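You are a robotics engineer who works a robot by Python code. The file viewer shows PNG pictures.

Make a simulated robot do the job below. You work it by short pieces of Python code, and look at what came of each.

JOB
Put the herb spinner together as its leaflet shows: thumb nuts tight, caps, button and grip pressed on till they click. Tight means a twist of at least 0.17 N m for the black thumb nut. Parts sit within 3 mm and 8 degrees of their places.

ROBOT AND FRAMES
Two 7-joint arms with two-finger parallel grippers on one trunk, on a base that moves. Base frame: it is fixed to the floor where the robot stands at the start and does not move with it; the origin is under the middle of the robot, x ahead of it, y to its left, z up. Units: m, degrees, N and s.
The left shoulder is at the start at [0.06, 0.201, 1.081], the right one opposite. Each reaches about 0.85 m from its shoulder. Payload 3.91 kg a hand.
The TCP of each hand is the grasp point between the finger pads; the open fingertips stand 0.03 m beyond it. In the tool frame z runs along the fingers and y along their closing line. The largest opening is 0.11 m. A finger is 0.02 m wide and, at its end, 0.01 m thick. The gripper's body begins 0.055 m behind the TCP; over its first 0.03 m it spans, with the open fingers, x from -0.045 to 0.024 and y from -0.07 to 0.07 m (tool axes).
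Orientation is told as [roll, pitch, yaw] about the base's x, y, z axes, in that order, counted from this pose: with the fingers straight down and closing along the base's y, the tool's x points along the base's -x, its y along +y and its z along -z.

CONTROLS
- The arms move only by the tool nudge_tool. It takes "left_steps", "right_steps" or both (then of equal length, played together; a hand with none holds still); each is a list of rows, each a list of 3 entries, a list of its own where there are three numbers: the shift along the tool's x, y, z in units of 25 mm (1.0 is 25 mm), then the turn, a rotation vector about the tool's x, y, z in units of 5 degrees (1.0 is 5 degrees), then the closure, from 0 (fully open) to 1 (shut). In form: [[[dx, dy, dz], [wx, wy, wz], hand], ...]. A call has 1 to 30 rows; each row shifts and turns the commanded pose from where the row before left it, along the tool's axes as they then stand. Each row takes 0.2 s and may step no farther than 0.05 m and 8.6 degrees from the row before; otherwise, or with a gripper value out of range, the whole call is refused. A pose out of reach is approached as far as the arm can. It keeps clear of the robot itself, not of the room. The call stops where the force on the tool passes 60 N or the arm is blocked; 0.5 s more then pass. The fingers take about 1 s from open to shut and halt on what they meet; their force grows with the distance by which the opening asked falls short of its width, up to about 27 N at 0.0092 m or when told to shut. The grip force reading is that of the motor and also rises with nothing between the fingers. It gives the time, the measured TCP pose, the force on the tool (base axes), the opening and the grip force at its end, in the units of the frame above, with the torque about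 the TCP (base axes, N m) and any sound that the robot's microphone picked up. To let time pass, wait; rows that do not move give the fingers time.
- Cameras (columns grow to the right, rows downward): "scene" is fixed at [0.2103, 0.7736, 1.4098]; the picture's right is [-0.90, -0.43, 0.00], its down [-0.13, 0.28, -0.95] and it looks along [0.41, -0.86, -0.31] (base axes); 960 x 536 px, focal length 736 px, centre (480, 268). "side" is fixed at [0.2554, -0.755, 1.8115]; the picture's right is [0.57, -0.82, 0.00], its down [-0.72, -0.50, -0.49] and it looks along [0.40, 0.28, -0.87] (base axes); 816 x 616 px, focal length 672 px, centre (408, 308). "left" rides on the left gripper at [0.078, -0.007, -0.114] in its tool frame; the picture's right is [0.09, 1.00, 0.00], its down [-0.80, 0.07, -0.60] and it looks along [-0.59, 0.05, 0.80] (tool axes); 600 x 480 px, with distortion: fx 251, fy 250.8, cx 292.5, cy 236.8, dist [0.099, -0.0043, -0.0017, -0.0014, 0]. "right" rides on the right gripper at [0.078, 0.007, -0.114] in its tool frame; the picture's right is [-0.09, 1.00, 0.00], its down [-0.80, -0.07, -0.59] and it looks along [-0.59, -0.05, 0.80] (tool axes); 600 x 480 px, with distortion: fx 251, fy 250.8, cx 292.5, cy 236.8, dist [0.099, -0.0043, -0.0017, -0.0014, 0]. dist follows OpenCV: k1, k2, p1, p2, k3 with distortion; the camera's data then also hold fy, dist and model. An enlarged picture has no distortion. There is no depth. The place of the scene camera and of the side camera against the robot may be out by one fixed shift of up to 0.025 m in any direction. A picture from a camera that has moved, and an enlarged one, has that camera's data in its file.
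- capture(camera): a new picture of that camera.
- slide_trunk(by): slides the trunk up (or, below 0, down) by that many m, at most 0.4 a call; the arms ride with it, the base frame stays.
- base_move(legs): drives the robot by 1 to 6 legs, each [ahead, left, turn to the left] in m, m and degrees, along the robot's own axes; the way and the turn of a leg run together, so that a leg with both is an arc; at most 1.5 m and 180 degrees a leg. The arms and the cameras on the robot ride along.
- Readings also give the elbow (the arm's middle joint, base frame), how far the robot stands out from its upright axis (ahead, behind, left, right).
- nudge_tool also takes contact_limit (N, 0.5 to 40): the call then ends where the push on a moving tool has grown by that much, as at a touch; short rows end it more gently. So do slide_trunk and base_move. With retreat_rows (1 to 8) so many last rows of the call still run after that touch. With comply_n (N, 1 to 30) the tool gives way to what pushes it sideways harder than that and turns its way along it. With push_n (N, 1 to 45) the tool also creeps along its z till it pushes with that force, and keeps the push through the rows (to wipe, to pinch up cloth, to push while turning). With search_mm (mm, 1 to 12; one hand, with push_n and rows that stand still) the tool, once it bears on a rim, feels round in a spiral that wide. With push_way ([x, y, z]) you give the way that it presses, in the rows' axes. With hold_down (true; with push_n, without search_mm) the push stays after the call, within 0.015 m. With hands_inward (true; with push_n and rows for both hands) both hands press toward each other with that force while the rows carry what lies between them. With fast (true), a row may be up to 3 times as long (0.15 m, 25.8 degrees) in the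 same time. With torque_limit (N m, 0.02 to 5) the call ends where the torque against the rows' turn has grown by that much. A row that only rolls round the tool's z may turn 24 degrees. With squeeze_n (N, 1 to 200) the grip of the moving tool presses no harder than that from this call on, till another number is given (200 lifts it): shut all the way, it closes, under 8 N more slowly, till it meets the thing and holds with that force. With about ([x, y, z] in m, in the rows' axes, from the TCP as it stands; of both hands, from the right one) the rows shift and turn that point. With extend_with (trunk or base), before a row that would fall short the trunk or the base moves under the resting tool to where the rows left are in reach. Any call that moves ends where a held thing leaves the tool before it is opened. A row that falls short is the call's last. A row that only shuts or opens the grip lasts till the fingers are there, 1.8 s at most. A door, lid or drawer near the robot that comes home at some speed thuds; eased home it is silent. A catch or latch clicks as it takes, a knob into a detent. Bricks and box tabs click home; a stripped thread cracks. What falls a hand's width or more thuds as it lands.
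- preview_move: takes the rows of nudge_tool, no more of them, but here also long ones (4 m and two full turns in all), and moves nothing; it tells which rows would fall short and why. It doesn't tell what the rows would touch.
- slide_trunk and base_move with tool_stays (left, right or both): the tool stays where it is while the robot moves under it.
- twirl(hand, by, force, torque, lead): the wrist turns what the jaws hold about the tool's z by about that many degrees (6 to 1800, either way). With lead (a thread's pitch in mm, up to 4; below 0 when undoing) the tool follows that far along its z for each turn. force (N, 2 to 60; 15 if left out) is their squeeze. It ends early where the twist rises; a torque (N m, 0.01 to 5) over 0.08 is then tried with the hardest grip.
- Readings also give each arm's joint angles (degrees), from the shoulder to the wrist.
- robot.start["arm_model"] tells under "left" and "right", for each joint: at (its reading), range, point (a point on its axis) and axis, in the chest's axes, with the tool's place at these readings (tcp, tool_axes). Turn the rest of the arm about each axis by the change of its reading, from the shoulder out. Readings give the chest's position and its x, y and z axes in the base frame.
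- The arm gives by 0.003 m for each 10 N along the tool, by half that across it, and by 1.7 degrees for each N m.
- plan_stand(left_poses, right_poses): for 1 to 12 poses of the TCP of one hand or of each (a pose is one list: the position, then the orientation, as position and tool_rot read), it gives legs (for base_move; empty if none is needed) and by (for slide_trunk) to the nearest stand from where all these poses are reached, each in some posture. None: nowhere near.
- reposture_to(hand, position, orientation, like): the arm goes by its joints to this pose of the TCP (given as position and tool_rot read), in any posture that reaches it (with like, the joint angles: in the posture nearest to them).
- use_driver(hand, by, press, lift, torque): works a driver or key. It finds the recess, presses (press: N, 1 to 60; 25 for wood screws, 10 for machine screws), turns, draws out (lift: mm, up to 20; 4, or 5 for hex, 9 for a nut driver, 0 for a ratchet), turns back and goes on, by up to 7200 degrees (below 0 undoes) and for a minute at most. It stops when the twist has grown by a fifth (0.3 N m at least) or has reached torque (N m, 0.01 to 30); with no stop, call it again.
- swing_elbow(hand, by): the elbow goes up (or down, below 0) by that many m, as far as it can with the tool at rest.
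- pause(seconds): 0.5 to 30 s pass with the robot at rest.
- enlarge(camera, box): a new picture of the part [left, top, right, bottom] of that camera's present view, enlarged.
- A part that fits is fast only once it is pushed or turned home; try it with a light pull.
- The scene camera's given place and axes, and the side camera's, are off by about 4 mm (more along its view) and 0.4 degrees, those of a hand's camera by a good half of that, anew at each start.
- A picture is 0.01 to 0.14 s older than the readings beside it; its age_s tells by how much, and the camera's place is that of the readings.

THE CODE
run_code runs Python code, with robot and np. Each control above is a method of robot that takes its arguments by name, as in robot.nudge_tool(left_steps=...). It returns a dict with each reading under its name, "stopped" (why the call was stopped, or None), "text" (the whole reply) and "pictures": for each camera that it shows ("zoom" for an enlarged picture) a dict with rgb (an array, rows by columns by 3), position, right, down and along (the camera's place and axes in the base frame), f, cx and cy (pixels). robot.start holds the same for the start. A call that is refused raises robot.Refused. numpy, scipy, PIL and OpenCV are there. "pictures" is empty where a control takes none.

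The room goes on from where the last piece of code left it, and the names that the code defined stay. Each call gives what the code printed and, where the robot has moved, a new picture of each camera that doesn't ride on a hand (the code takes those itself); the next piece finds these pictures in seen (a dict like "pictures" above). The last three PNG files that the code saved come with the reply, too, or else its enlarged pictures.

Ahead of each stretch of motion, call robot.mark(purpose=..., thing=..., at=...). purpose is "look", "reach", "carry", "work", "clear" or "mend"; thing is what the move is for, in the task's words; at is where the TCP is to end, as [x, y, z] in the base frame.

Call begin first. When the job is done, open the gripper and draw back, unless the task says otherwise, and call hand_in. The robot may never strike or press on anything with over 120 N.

Request:
begin()

```text
The code runs in /workdir/runs/start0.
time: 0.0
left_position: [0.3754, -0.0371, 1.1239]
left_tool_rot: [0.0, 0.1, 0.0]
left_ft_force: [0.3, 0.2, 0.0]
left_moment: [0.02, 0.02, 0.02]
left_grip_width: 0.1098
left_grip_force: 0.0
left_joint angles: [-44.7, 28.9, -0.4, 88.5, -14.4, 77.3, 49.3]
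left_elbow: [0.1762, 0.1937, 1.3966]
right_position: [0.3308, -0.3747, 1.1968]
right_tool_rot: [0.1, 0.0, -0.1]
right_ft_force: [-0.3, 0.3, -0.2]
right_moment: [-0.04, -0.01, 0.0]
right_grip_width: 0.1098
right_grip_force: 0.1
right_joint angles: [31.0, -6.7, 17.6, 91.7, -17.4, 89.8, -14.0]
right_elbow: [0.0265, -0.2982, 1.4014]
trunk travel left (down, up): [-0.525, 0.065]
robot x, y, heading: [-0.0, -0.0023, -0.0]
stands out: [0.429, 0.287, 0.298, 0.445]
chest position: [0.001, -0.0011, 1.0807]
chest axes: [[1.0, 0.0, -0.0012], [0.0, 1.0, 0.0009], [0.0012, -0.0009, 1.0]]
at 0 s; pictures: scene, side
```

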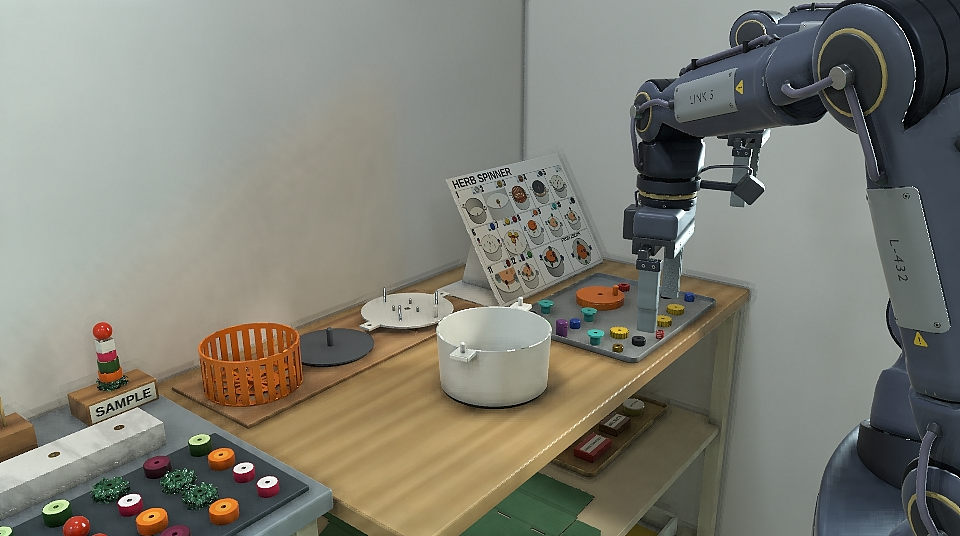

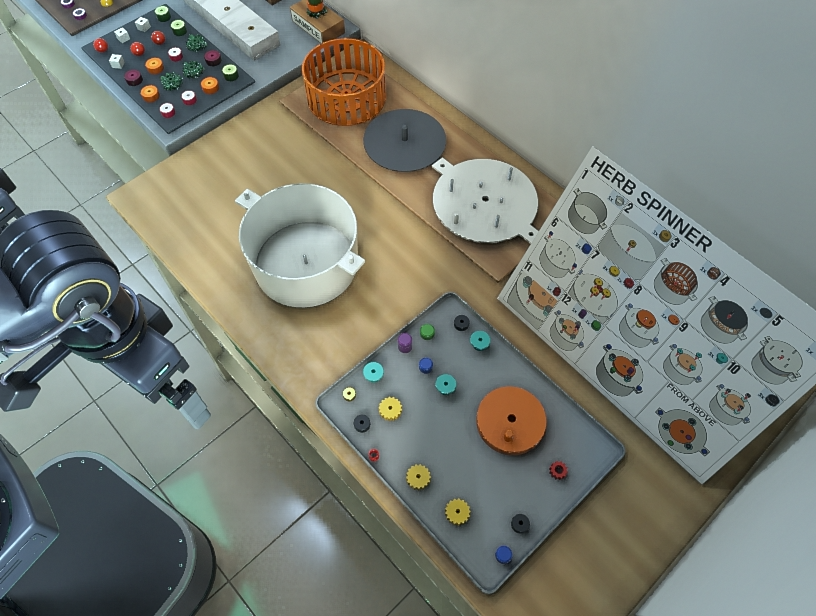

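```python
from PIL import Image
import json
print(robot.start.keys())
print(robot.start["arm_model"])
r=robot.enlarge(camera="side", box=[490,135,816,490])
z=r["pictures"]["zoom"]; print(z["rgb"].shape, {k:v for k,v in z.items() if k!='rgb'})
Image.fromarray(z["rgb"]).save("leaf_side.png")
r=robot.enlarge(camera="scene", box=[435,145,615,310])
z=r["pictures"]["zoom"]; print(z["rgb"].shape)
Image.fromarray(z["rgb"]).save("leaf_scene.png")
```

```text
dict_keys(['stopped', 'text', 'time', 'left_position', 'left_tool_rot', 'left_ft_force', 'left_moment', 'left_grip_width', 'left_grip_force', 'left_joint angles', 'left_elbow', 'right_position', 'right_tool_rot', 'right_ft_force', 'right_moment', 'right_grip_width', 'right_grip_force', 'right_joint angles', 'right_elbow', 'trunk travel left (down, up)', 'robot x, y, heading', 'stands out', 'chest position', 'chest axes', 'pictures', 'arm_model'])
{'left': {'at': [-44.72, 28.91, -0.39, 88.48, -14.37, 77.31, 49.34], 'range': [[-129.0, 129.0], [-84.0, 118.0], [-147.0, 147.0], [2.0, 152.0], [-164.0, 164.0], [-115.0, 115.0], [-172.0, 172.0]], 'point': [[0.0589, 0.147, -0.151], [0.0587, 0.2023, 0.0001], [0.0934, 0.2005, 0.0954], [0.1744, 0.1961, 0.3176], [0.2379, 0.1222, 0.2959], [0.3729, -0.0349, 0.2496], [0.373, -0.0349, 0.1796]], 'axis': [[-0.0011, 0.3437, 0.9391], [0.7039, 0.6673, -0.2434], [-0.3424, 0.0185, -0.9394], [0.6996, 0.6724, -0.2417], [-0.6361, 0.7402, 0.2181], [0.7585, 0.6517, 0.0004], [-0.0014, 0.001, 1.0]], 'slides': [False, False, False, False, False, False, False], 'tcp': [0.3732, -0.0351, 0.0446], 'tool_axes': [[-1.0, -0.0001, -0.0014], [-0.0001, 1.0, -0.001], [0.0014, -0.001, -1.0]]}, 'right': {'at': [31.03, -6.68, 17.64, 91.75, -17.42, 89.76, -13.97], 'range': [[-129.0, 129.0], [-84.0, 118.0], [-147.0, 147.0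], [2.0, 152.0], [-164.0, 164.0], [-115.0, 115.0], [-172.0, 172.0]], 'point': [[0.0589, -0.1454, -0.1508], [0.0587, -0.2005, 0.0005], [0.0485, -0.2292, 0.0972], [0.0246, -0.2963, 0.3228], [0.1215, -0.3206, 0.3226], [0.3272, -0.3723, 0.3223], [0.3274, -0.3723, 0.2523]], 'axis': [[0.0011, 0.3421, -0.9397], [0.5151, 0.8052, 0.2938], [-0.1008, -0.2834, 0.9537], [0.2329, 0.9252, 0.2996], [0.9699, -0.2436, -0.0018], [0.2436, 0.9699, 0.0002], [0.0023, -0.0003, -1.0]], 'slides': [False, False, False, False, False, False, False], 'tcp': [0.3277, -0.3723, 0.1173], 'tool_axes': [[-1.0, 0.0022, -0.0023], [0.0022, 1.0, -0.0003], [0.0023, -0.0003, -1.0]]}}
(616, 816, 3) {'position': array([ 0.2554, -0.755 ,  1.8115]), 'right': array([ 0.5685, -0.8227,  0.    ]), 'down': array([-0.7167, -0.4953, -0.4909]), 'along': array([ 0.4039,  0.2791, -0.8712]), 'f': 1165.7, 'cx': 108.0, 'cy': 300.2, 'age_s': 0.07}
(536, 960, 3)
at 0 s; pictures: leaf_side.png, leaf_scene.png
```

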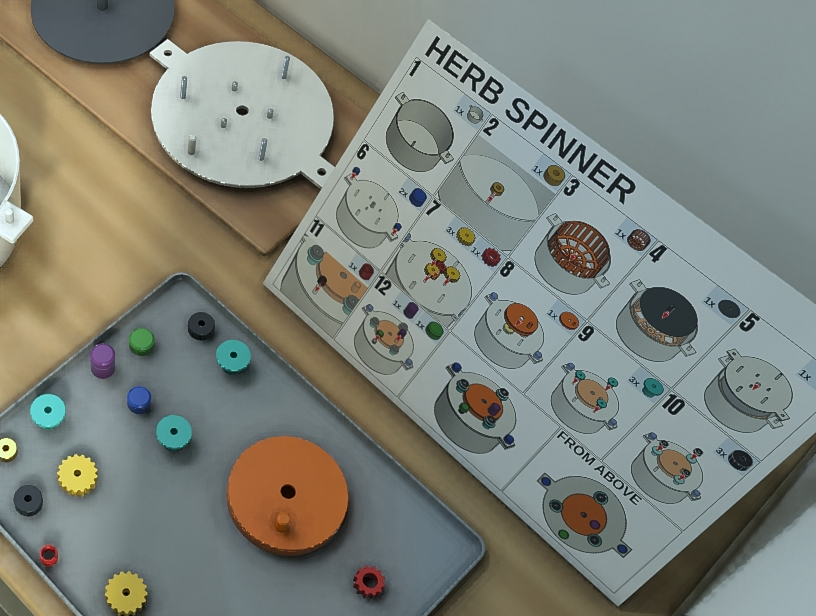

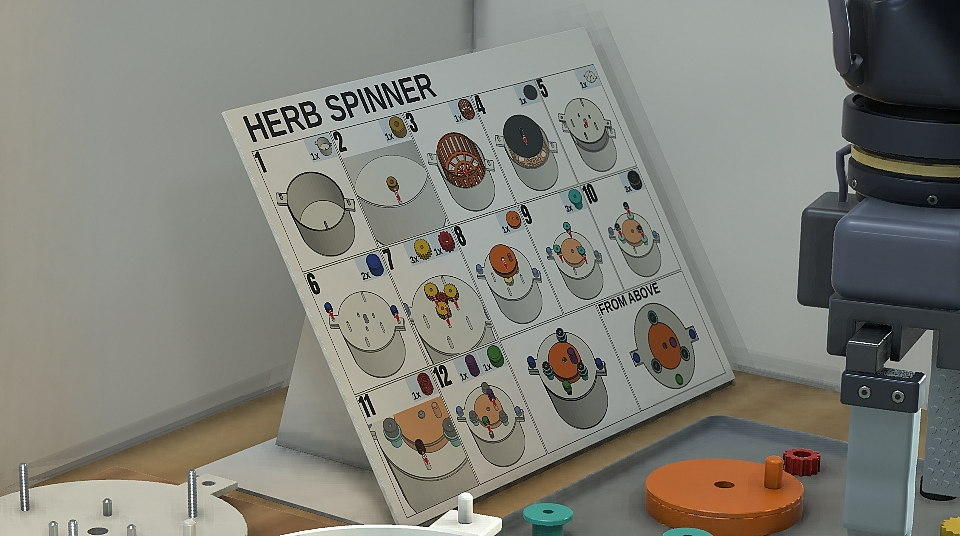

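```python
import cv2
def zoom(cam, box, name=None):
    r=robot.enlarge(camera=cam, box=[int(b) for b in box])
    z=r["pictures"]["zoom"]
    if name: Image.fromarray(z["rgb"]).save(name)
    return z
zoom("side",[540,160,680,290],"a.png")
zoom("side",[630,220,816,400],"b.png")
zoom("side",[495,225,635,355],"c.png")
```

```text
at 0 s; pictures: a.png, b.png, c.png
```

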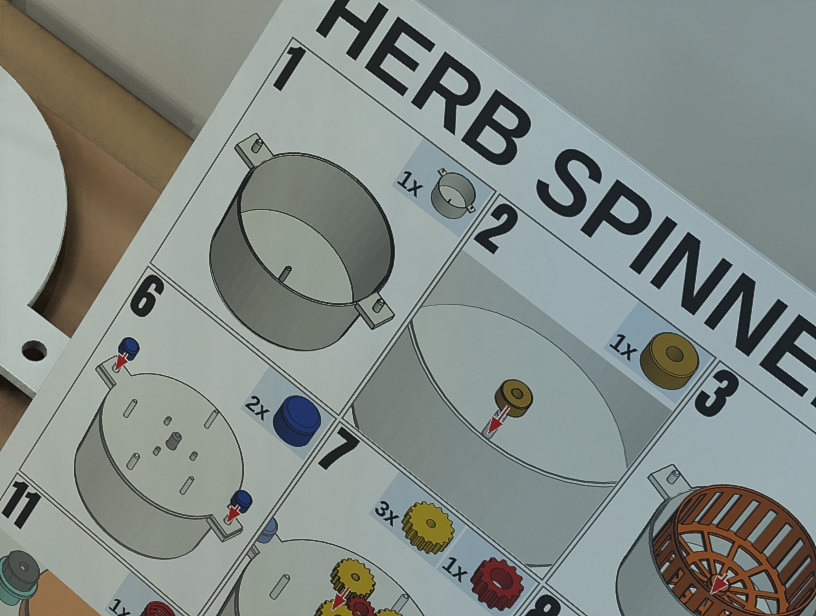

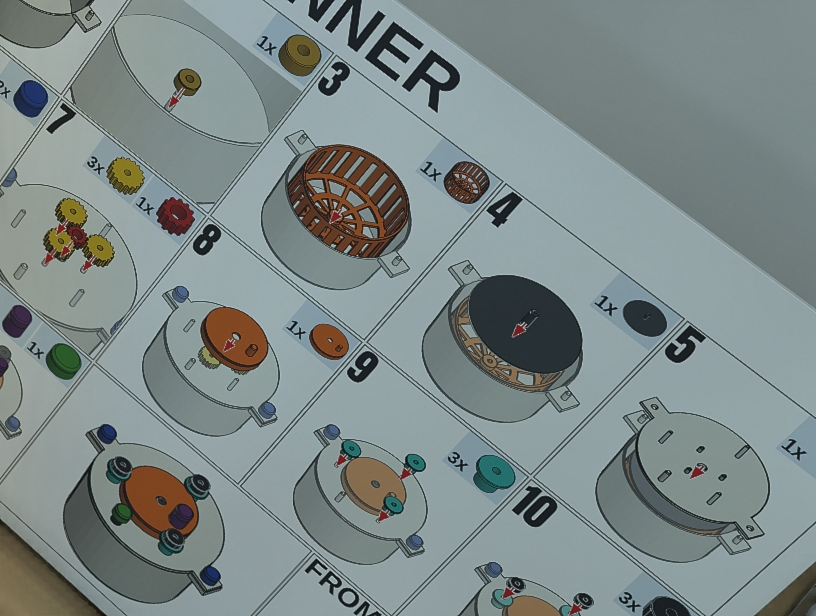

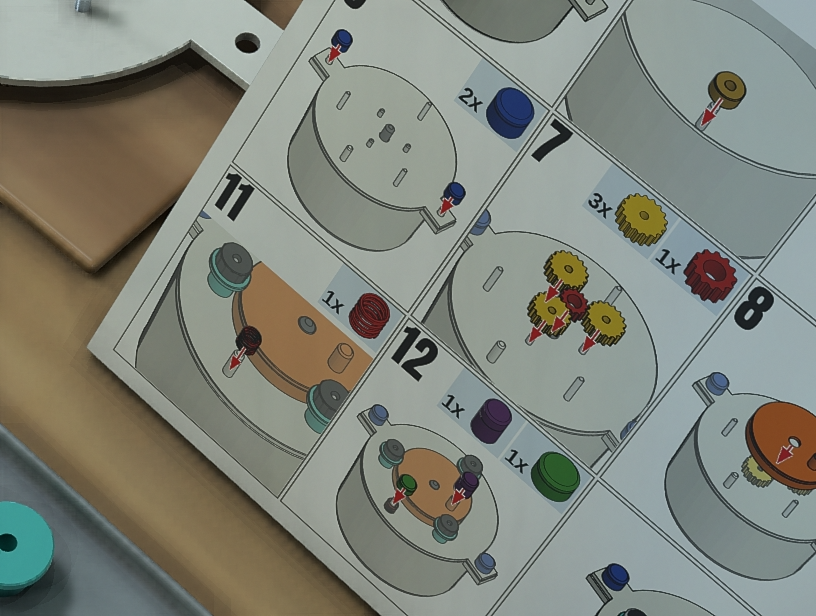

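```python
zoom("side",[650,330,790,435],"a.png")
zoom("side",[585,340,725,470],"b.png")
zoom("side",[610,290,746,392],"c.png")
```

```text
at 0 s; pictures: a.png, b.png, c.png
```

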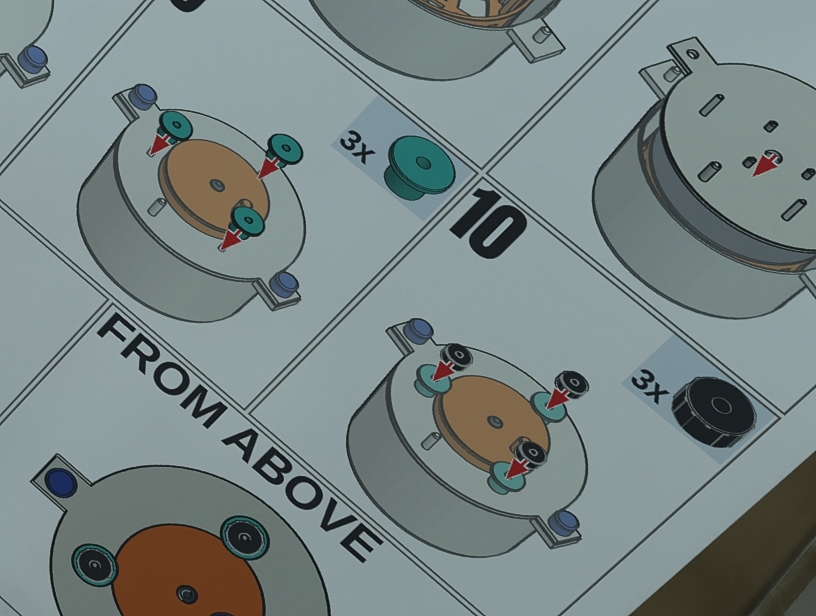

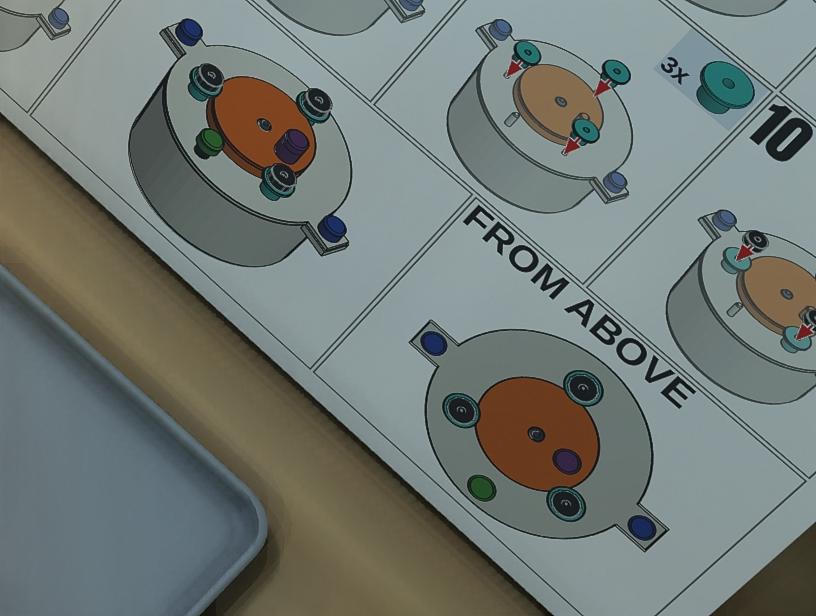

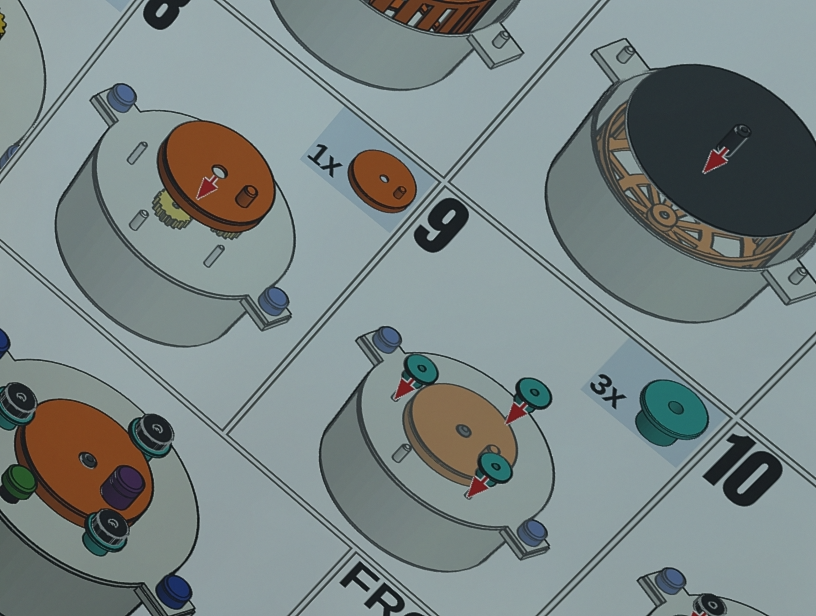

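```python
zoom("side",[335,300,505,440],"a.png")
zoom("side",[350,420,590,590],"b.png")
zoom("side",[420,140,556,250],"c.png")
```

```text
at 0 s; pictures: a.png, b.png, c.png
```

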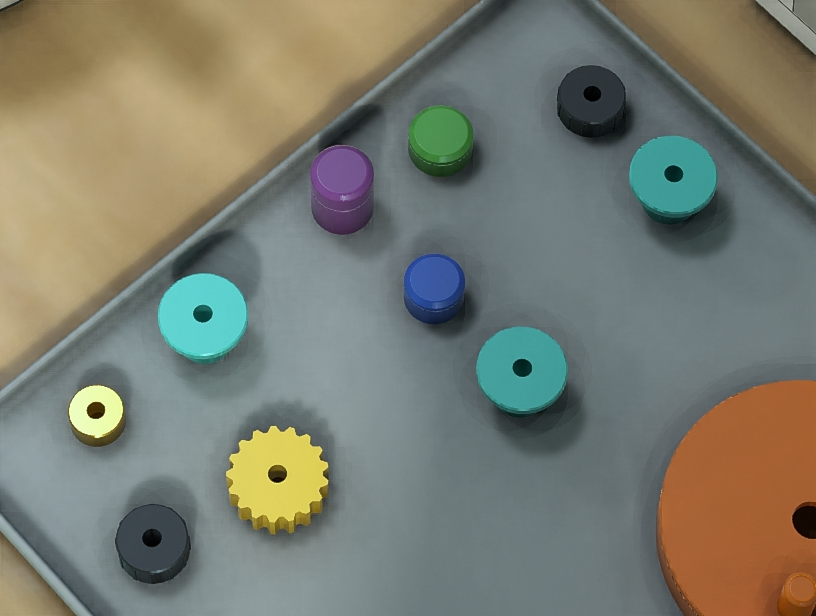

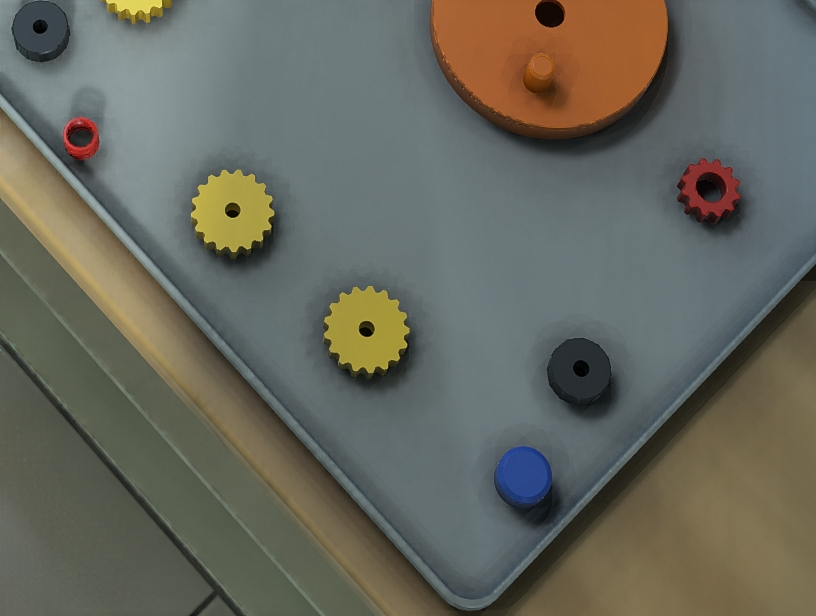

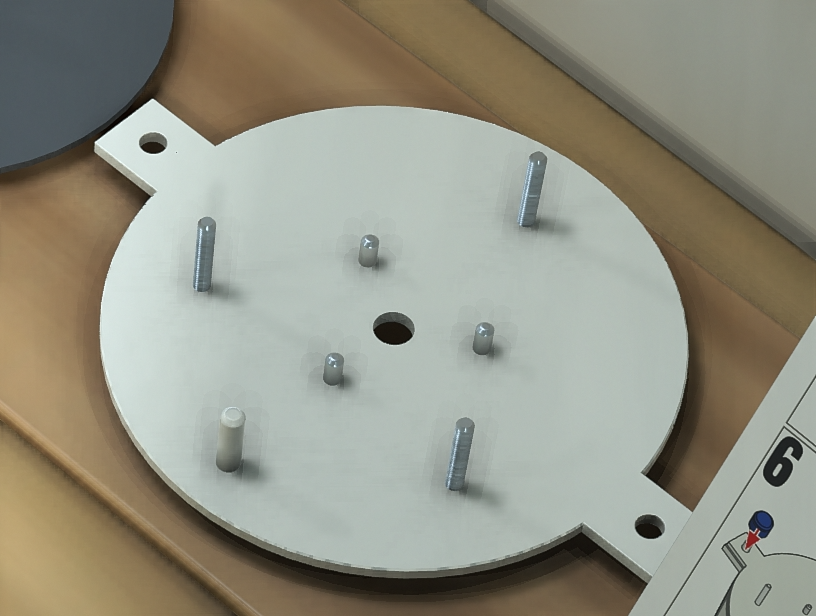

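```python
zoom("side",[220,170,390,320],"a.png")
zoom("side",[290,30,460,180],"b.png")
zoom("scene",[190,275,460,425],"c.png")
```

```text
at 0 s; pictures: a.png, b.png, c.png
```

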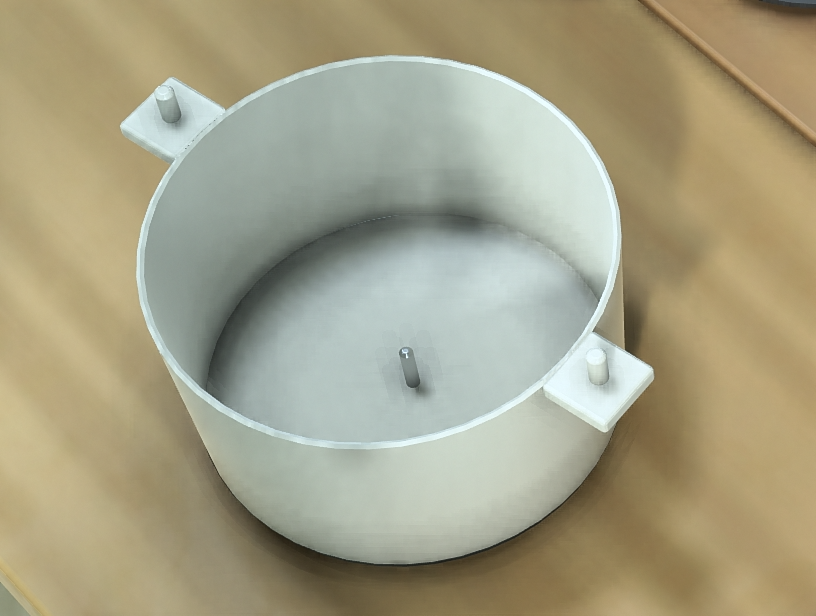

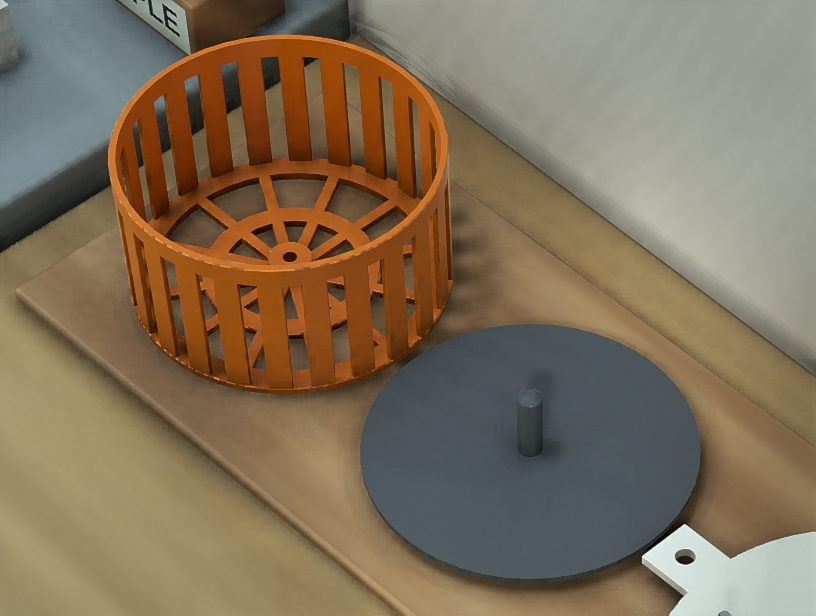

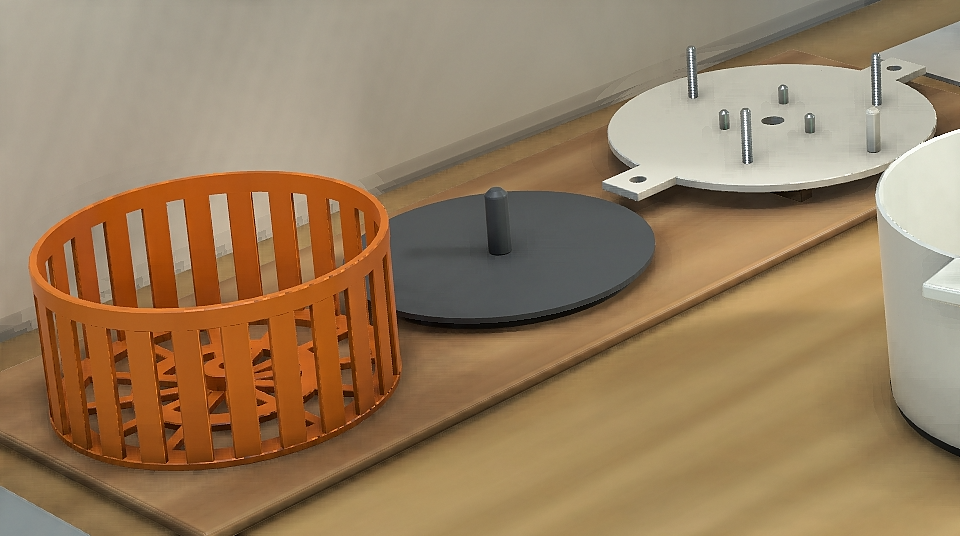

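```python
zoom("scene",[525,268,725,370],"a.png")
zoom("scene",[420,290,580,410],"b.png")
zoom("scene",[295,280,461,372],"c.png")
```

```text
at 0 s; pictures: a.png, b.png, c.png
```

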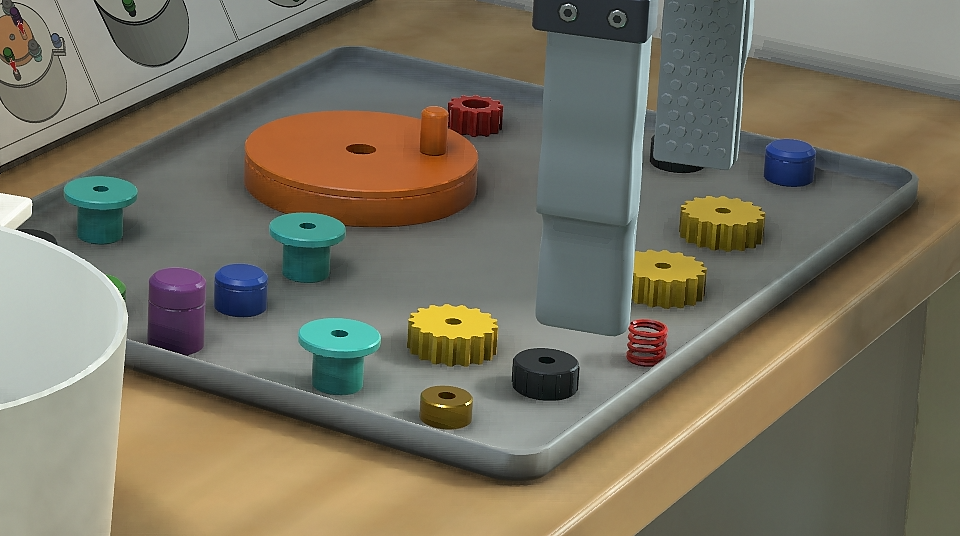

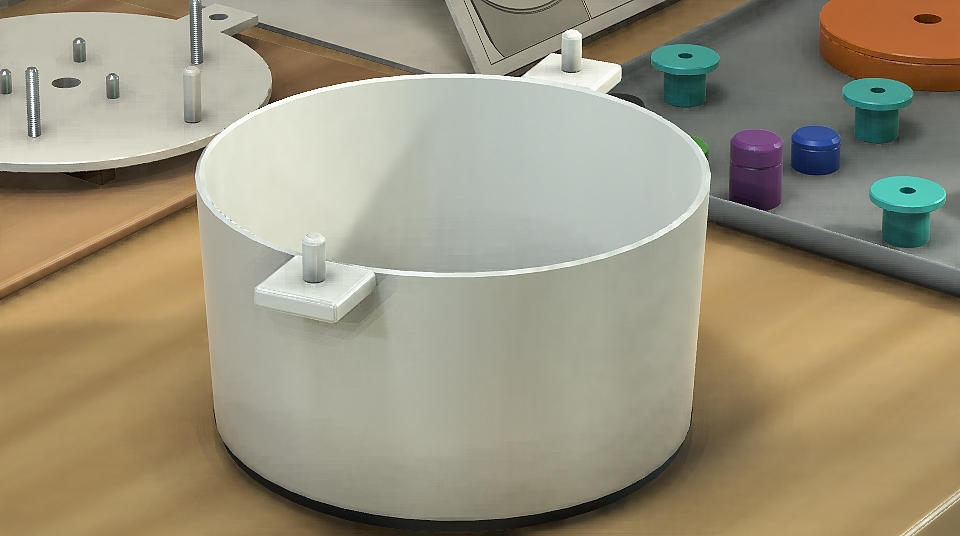

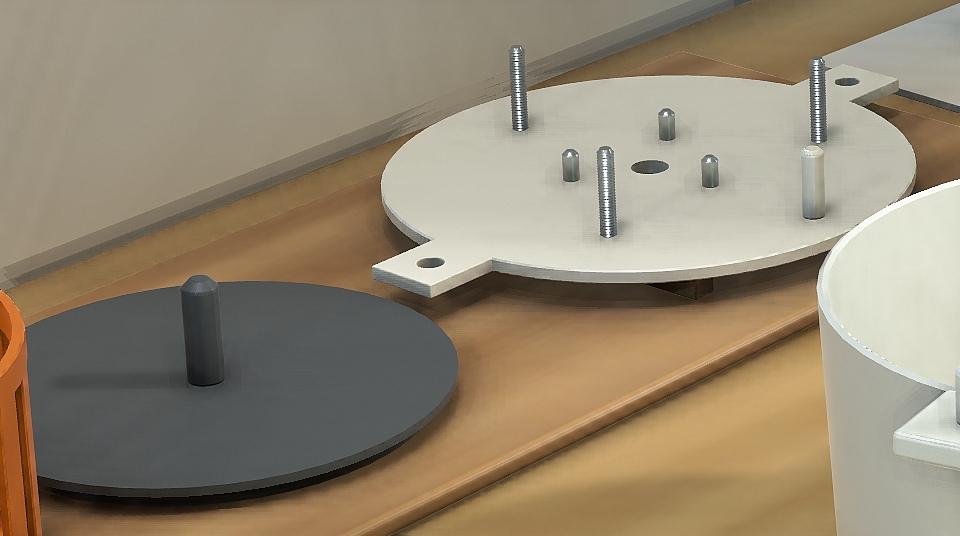

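```python
def cap(cam,name=None):
    r=robot.capture(camera=cam); p=r["pictures"][cam]
    if name: Image.fromarray(p["rgb"]).save(name)
    return p
pl0=cap("left","a.png"); pr0=cap("right","b.png")
print({k:v for k,v in pl0.items() if k!='rgb'})
print({k:v for k,v in pr0.items() if k!='rgb'})
```

```text
{'position': array([ 0.2982, -0.0434,  1.2387]), 'right': array([-8.750e-02,  9.962e-01, -7.000e-04]), 'down': array([0.8013, 0.0708, 0.5941]), 'along': array([ 0.5919,  0.0513, -0.8044]), 'f': 251.0, 'cx': 292.5, 'cy': 236.8, 'fy': 250.8, 'dist': array([ 0.099 , -0.0043, -0.0017, -0.0014,  0.    ]), 'model': 'radial', 'age_s': 0.077}
{'position': array([ 0.2538, -0.3681,  1.3104]), 'right': array([9.160e-02, 9.958e-01, 3.000e-04]), 'down': array([ 0.8005, -0.0737,  0.5948]), 'along': array([ 0.5923, -0.0542, -0.8039]), 'f': 251.0, 'cx': 292.5, 'cy': 236.8, 'fy': 250.8, 'dist': array([ 0.099 , -0.0043, -0.0017, -0.0014,  0.    ]), 'model': 'radial', 'age_s': 0.076}
at 0 s; pictures: a.png, b.png
```

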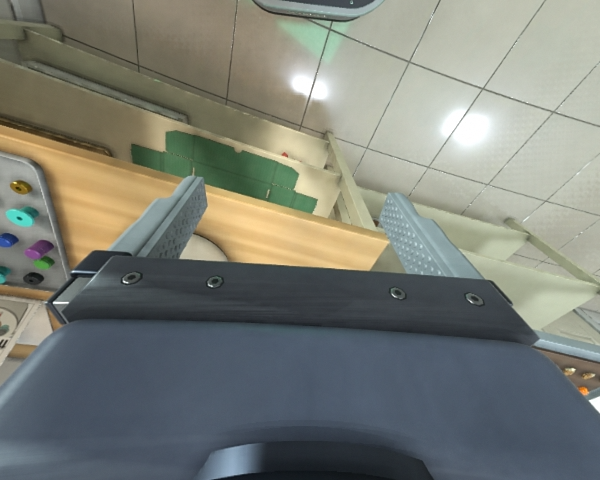

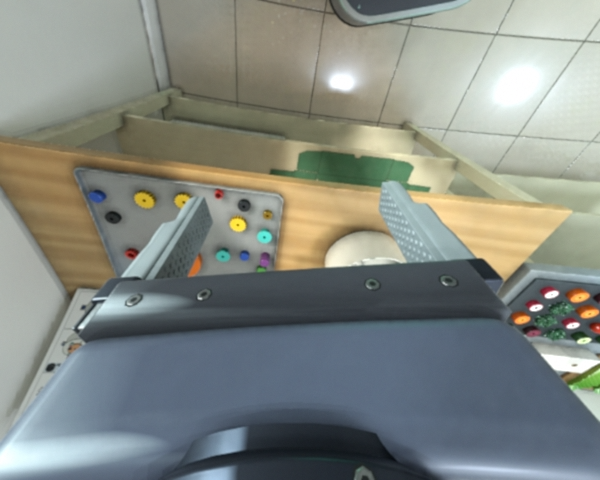

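```python
from scipy.spatial.transform import Rotation as Rot
from scipy.optimize import least_squares
np.set_printoptions(precision=4,suppress=True,linewidth=150)
def ray(p,u,v):
    if 'dist' in p and p.get('dist') is not None:
        K=np.array([[p['f'],0,p['cx']],[0,p.get('fy',p['f']),p['cy']],[0,0,1]])
        x,y=cv2.undistortPointsIter(np.array([[[u,v]]],float),K,np.array(p['dist'],float),None,None,(3,50,1e-9))[0,0] if hasattr(cv2,'undistortPointsIter') else cv2.undistortPoints(np.array([[[u,v]]],float),K,np.array(p['dist'],float))[0,0]
    else:
        x=(u-p['cx'])/p['f']; y=(v-p['cy'])/p.get('fy',p['f'])
    d=x*np.array(p['right'])+y*np.array(p['down'])+np.array(p['along'])
    return np.array(p['position'],float), d/np.linalg.norm(d)
def proj(p,X):
    X=np.atleast_2d(np.array(X,float))-np.array(p['position'])
    x=X@np.array(p['right']); y=X@np.array(p['down']); z=X@np.array(p['along'])
    x=x/z;y=y/z
    if 'dist' in p and p.get('dist') is not None:
        k1,k2,p1,p2,k3=p['dist']; r2=x*x+y*y; s=1+k1*r2+k2*r2**2+k3*r2**3
        x,y=x*s+2*p1*x*y+p2*(r2+2*x*x), y*s+p1*(r2+2*y*y)+2*p2*x*y
    o=np.stack([x*p['f']+p['cx'],y*p.get('fy',p['f'])+p['cy']],1)
    return o[0] if len(o)==1 else o
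def tri(*obs):
    A=np.zeros((3,3));b=np.zeros(3);R=[]
    for p,u,v in obs:
        o,d=ray(p,u,v);M=np.eye(3)-np.outer(d,d);A+=M;b+=M@o;R.append((o,M))
    X=np.linalg.solve(A,b)
    return X,[float(np.linalg.norm(M@(X-o)))*1000 for o,M in R]
def onz(p,u,v,z):
    o,d=ray(p,u,v); return o+d*(z-o[2])/d[2]
Z={}
Z['s_tray1']=zoom("side",[335,300,505,440]); Z['s_tray2']=zoom("side",[350,420,590,590]); Z['s_lid']=zoom("side",[420,140,556,250])
Z['s_bowl']=zoom("side",[220,170,390,320]); Z['s_bask']=zoom("side",[290,30,460,180])
Z['c_bask']=zoom("scene",[190,275,460,425]); Z['c_tray']=zoom("scene",[525,268,725,370]); Z['c_bowl']=zoom("scene",[420,290,580,410]); Z['c_lid']=zoom("scene",[295,280,461,372])
OBS={
'brass':[('s_tray1',96,410),('c_tray',446.5,395)],
'teal1':[('s_tray1',203,313.5),('c_tray',340,333.5)],
'teal2':[('s_tray1',522,367.5),('c_tray',307,226)],
'teal3':[('s_tray1',674,173.5),('c_tray',101,188.5)],
'nut1':[('s_tray1',152,538),('c_tray',546.5,360)],
'gear1':[('s_tray1',277.5,473.5),('c_tray',453.5,321.5)],
'gear2':[('s_tray2',232.5,210),('c_tray',663,265.5)],
'gear3':[('s_tray2',366.5,328.5),('c_tray',722.5,210)],
'blue1':[('s_tray1',435,281),('c_tray',241,274)],
'blue2':[('s_tray2',524,473),('c_tray',790.5,147.5)],
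'purple':[('s_tray1',342.5,172),('c_tray',177,278)],
'sun':[('s_tray2',710,186),('c_tray',476,103.5)],
'crank':[('s_tray2',550,13),('c_tray',361,149)],
'crankpin':[('s_tray2',541,66),('c_tray',434,110)],
'spring':[('s_tray2',81,133),('c_tray',648,326)],
'lidc':[('s_lid',394,328),('c_lid',650,167)],
'lidhL':[('s_lid',153,143),('c_lid',430.5,262.5)],
'lidhR':[('s_lid',650,526.5),('c_lid',847.5,82)],
'studA':[('s_lid',207,221),('c_lid',606,148)],
'studB':[('s_lid',538,156),('c_lid',517,47)],
'studC':[('s_lid',465,422),('c_lid',817.5,60)],
'post':[('s_lid',233,415),('c_lid',813,148)],
'pinA':[('s_lid',334.5,357),('c_lid',709.5,156)],
'pinB':[('s_lid',369.5,239),('c_lid',570.5,150)],
'pinC':[('s_lid',485,327),('c_lid',667,110)],
'disctop':[('s_bask',530,395),('c_lid',199.5,279)],
'bowlpL':[('s_bowl',164,91),('c_bowl',314,236)],
'bowlpR':[('s_bowl',596.5,356),('c_bowl',571.5,32)],
}
P0={}
for k,o in OBS.items():
    X,e=tri(*[(Z[n],u,v) for n,u,v in o]); P0[k]=X; print(k,X,np.round(e,1))
```

```text
brass [ 0.5233 -0.4604  0.8575] [1. 1.]
teal1 [ 0.5699 -0.473   0.8696] [0.8 0.8]
teal2 [ 0.6157 -0.5754  0.871 ] [0.4 0.4]
teal3 [ 0.7093 -0.5792  0.8712] [0. 0.]
nut1 [ 0.4961 -0.5047  0.86  ] [1.3 1.3]
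gear1 [ 0.5391 -0.5262  0.8603] [1.1 1.1]
gear2 [ 0.4765 -0.6192  0.862 ] [1.7 1.7]
gear3 [ 0.4669 -0.6915  0.8634] [1.8 1.8]
blue1 [ 0.6292 -0.5307  0.863 ] [0.2 0.2]
blue2 [ 0.4538 -0.7728  0.8677] [2.1 2.1]
purple [ 0.6405 -0.4834  0.8765] [0.1 0.1]
sun [ 0.5985 -0.7785  0.8649] [1.1 1.1]
crank [ 0.6255 -0.685   0.8683] [0.6 0.6]
crankpin [ 0.5957 -0.6951  0.888 ] [0.3 0.3]
spring [ 0.4668 -0.548   0.8634] [1.7 1.7]
lidc [ 0.9584 -0.4375  0.8644] [1.1 1.1]
lidhL [ 0.9804 -0.3316  0.8629] [1.2 1.2]
lidhR [ 0.9361 -0.5432  0.8657] [1. 1.]
studA [ 0.9385 -0.3775  0.8954] [1.2 1.2]
studB [ 1.0202 -0.4495  0.8961] [1.5 1.5]
studC [ 0.916  -0.4848  0.8963] [0.9 0.9]
post [ 0.8835 -0.4228  0.889 ] [1.1 1.1]
pinA [ 0.9302 -0.4318  0.8752] [1.2 1.2]
pinB [ 0.9772 -0.4157  0.875 ] [1.4 1.4]
pinC [ 0.967  -0.4645  0.8755] [1.3 1.3]
disctop [ 1.0001 -0.2334  0.8899] [1.5 1.5]
bowlpL [ 0.6798 -0.1428  0.9575] [0.9 0.9]
bowlpR [ 0.6756 -0.3596  0.9602] [1.1 1.1]
at 0 s; pictures: 027_zoom.png, 028_zoom.png, 029_zoom.png
```

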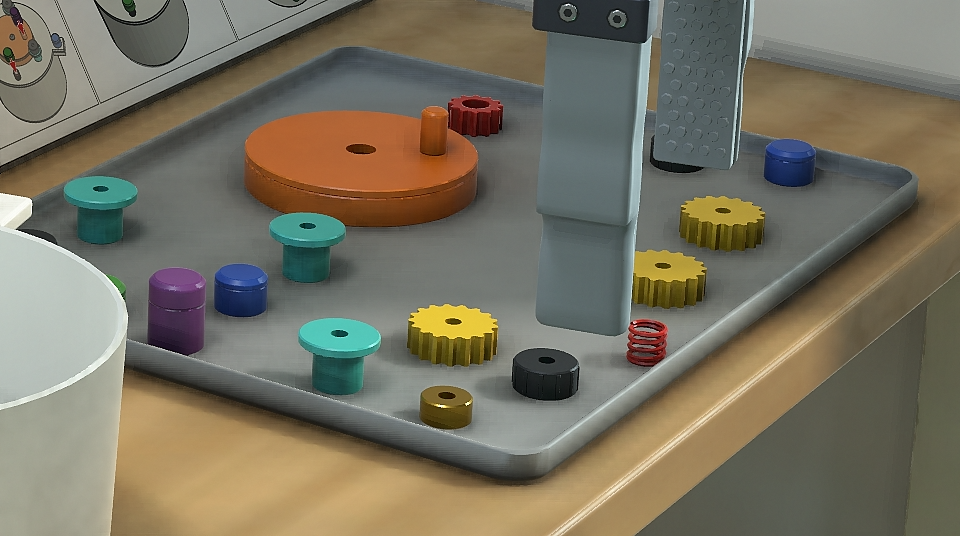

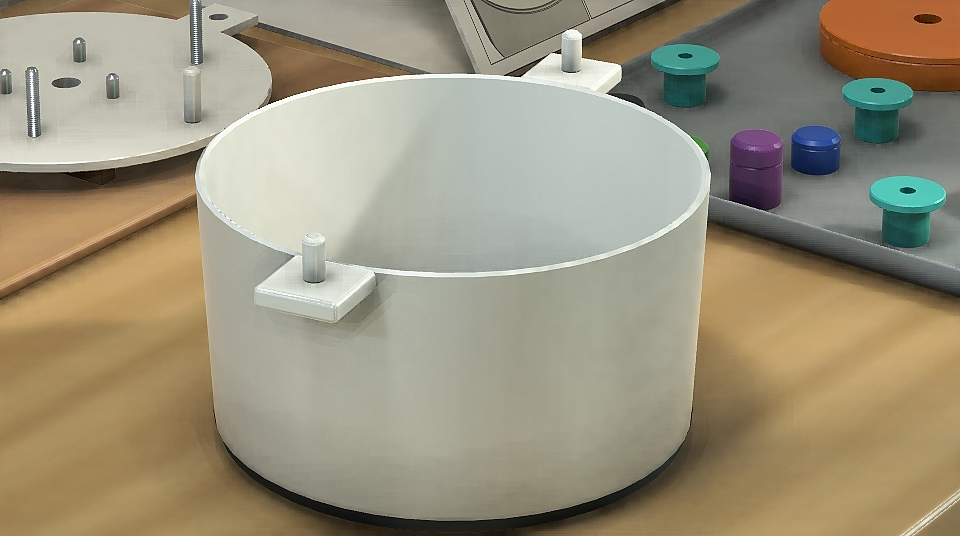

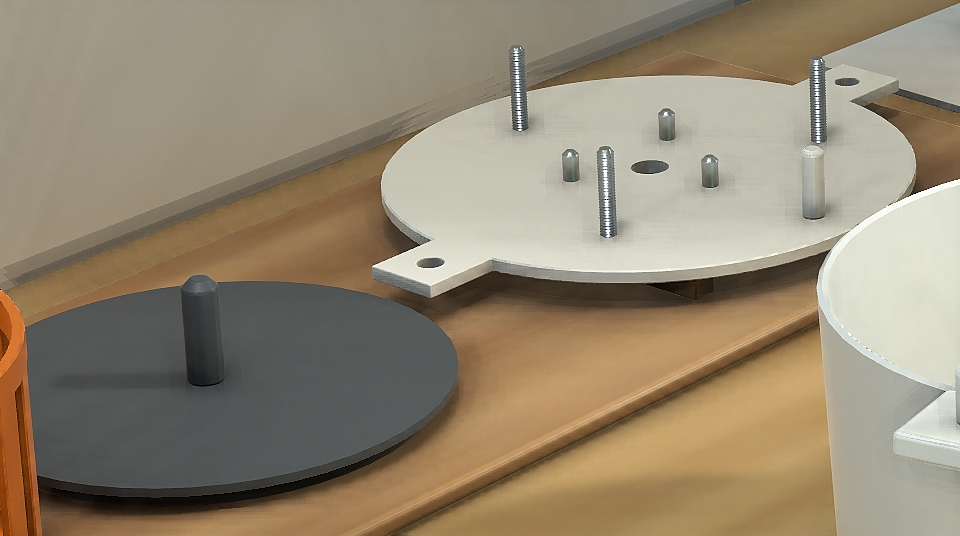

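```python
Z['r0a']=zoom("right",[170,170,300,280],"a.png")
Z['r0b']=zoom("right",[65,160,195,270],"b.png")
Z['l0a']=zoom("left",[0,170,130,290],"c.png")
for n in ['r0a','r0b','l0a']:
    print({k:v for k,v in Z[n].items() if k!='rgb'})
    for k,X in P0.items():
        u,v=proj(Z[n],X)
        if 0<u<600 and 0<v<480: print(n,k,round(u,1),round(v,1))
```

```text
{'position': array([ 0.2538, -0.3681,  1.3104]), 'right': array([0.0916, 0.9958, 0.0003]), 'down': array([ 0.8005, -0.0737,  0.5948]), 'along': array([ 0.5923, -0.0542, -0.8039]), 'f': 1098.2, 'cx': 544.9, 'cy': 290.0, 'age_s': 0.076}
r0a brass 405.0 192.7
r0a teal1 393.1 287.2
r0a teal2 215.9 372.9
r0a nut1 301.0 153.4
r0a gear1 277.3 233.6
r0a gear2 46.2 138.1
r0a blue1 307.5 376.3
r0a purple 395.5 402.8
r0a crank 23.1 397.3
r0a spring 190.6 108.0
{'position': array([ 0.2538, -0.3681,  1.3104]), 'right': array([0.0916, 0.9958, 0.0003]), 'down': array([ 0.8005, -0.0737,  0.5948]), 'along': array([ 0.5923, -0.0542, -0.8039]), 'f': 1116.1, 'cx': 982.6, 'cy': 332.9, 'age_s': 0.076}
r0b gear2 475.7 178.5
r0b gear3 311.1 174.4
r0b blue2 117.2 167.9
r0b sun 262.4 411.5
r0b crank 452.3 442.0
r0b crankpin 395.5 425.7
{'position': array([ 0.2982, -0.0434,  1.2387]), 'right': array([-0.0875,  0.9962, -0.0007]), 'down': array([0.8013, 0.0708, 0.5941]), 'along': array([ 0.5919,  0.0513, -0.8044]), 'f': 1045.2, 'cx': 1172.4, 'cy': 265.2, 'age_s': 0.077}
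l0a brass 86.4 76.3
l0a teal1 89.3 188.5
l0a teal3 8.7 414.7
l0a blue1 36.4 281.9
l0a purple 134.8 327.2
at 0 s; pictures: a.png, b.png, c.png
```

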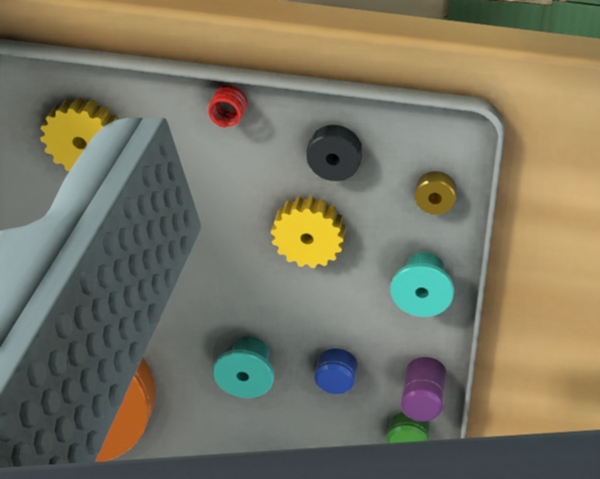

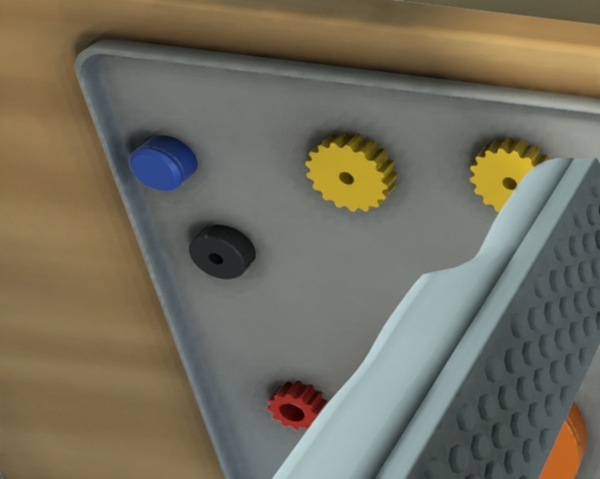

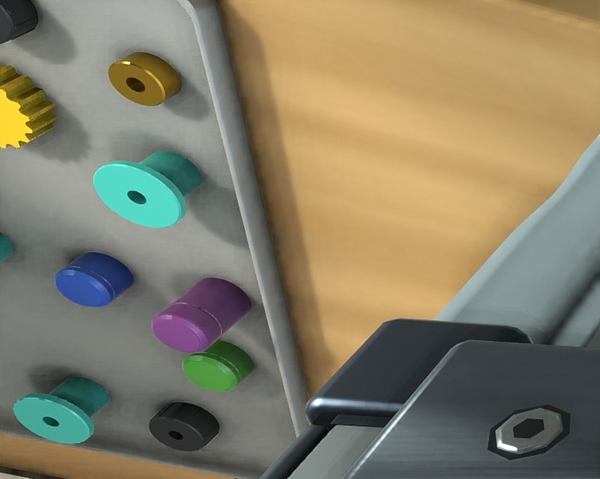

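```python
for n in Z: Z[n]['cam']={'s':'side','c':'scene','r':'right','l':'left'}[n[0]]
def zoom(cam, box, name=None):
    r=robot.enlarge(camera=cam, box=[int(b) for b in box])
    z=r["pictures"]["zoom"]; z['cam']=cam
    if name: Image.fromarray(z["rgb"]).save(name)
    return z
def cap(cam,name=None):
    r=robot.capture(camera=cam); p=r["pictures"][cam]; p['cam']=cam
    if name: Image.fromarray(p["rgb"]).save(name)
    return p
for k,o in {'brass':[('r0a',435,198),('l0a',136,85)],'teal1':[('r0a',421.5,292.5),('l0a',136.5,197.5)],'teal2':[('r0a',242.5,376.5)],
 'nut1':[('r0a',332,159.5)],'gear1':[('r0a',307,238.5)],'gear2':[('r0a',79,143),('r0b',510,183.5)],'gear3':[('r0b',346.5,178.5)],
 'sun':[('r0b',292.5,413)],'teal3':[('l0a',51,421.5)],'blue1':[('r0a',333.5,377),('l0a',83,287)],'purple':[('r0a',422.5,404),('l0a',177.5,333)],'blue2':[('r0b',154,170)]}.items():
    OBS[k]+=o
OBS['nut2']=[('s_tray1',592.5,93.5),('l0a',176,435.5)]
OBS['nut3']=[('s_tray2',581,368.5),('r0b',216,259)]
OBS['green']=[('s_tray1',441,133),('l0a',209.5,372.5)]
Z['c_fl']=zoom("scene",[600,230,760,340],"a.png")
Z['c_fr']=zoom("scene",[680,125,840,215],"b.png")
Z['s_fl']=zoom("side",[120,345,256,447],"c.png")
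```

```text
at 0 s; pictures: a.png, b.png, c.png
```

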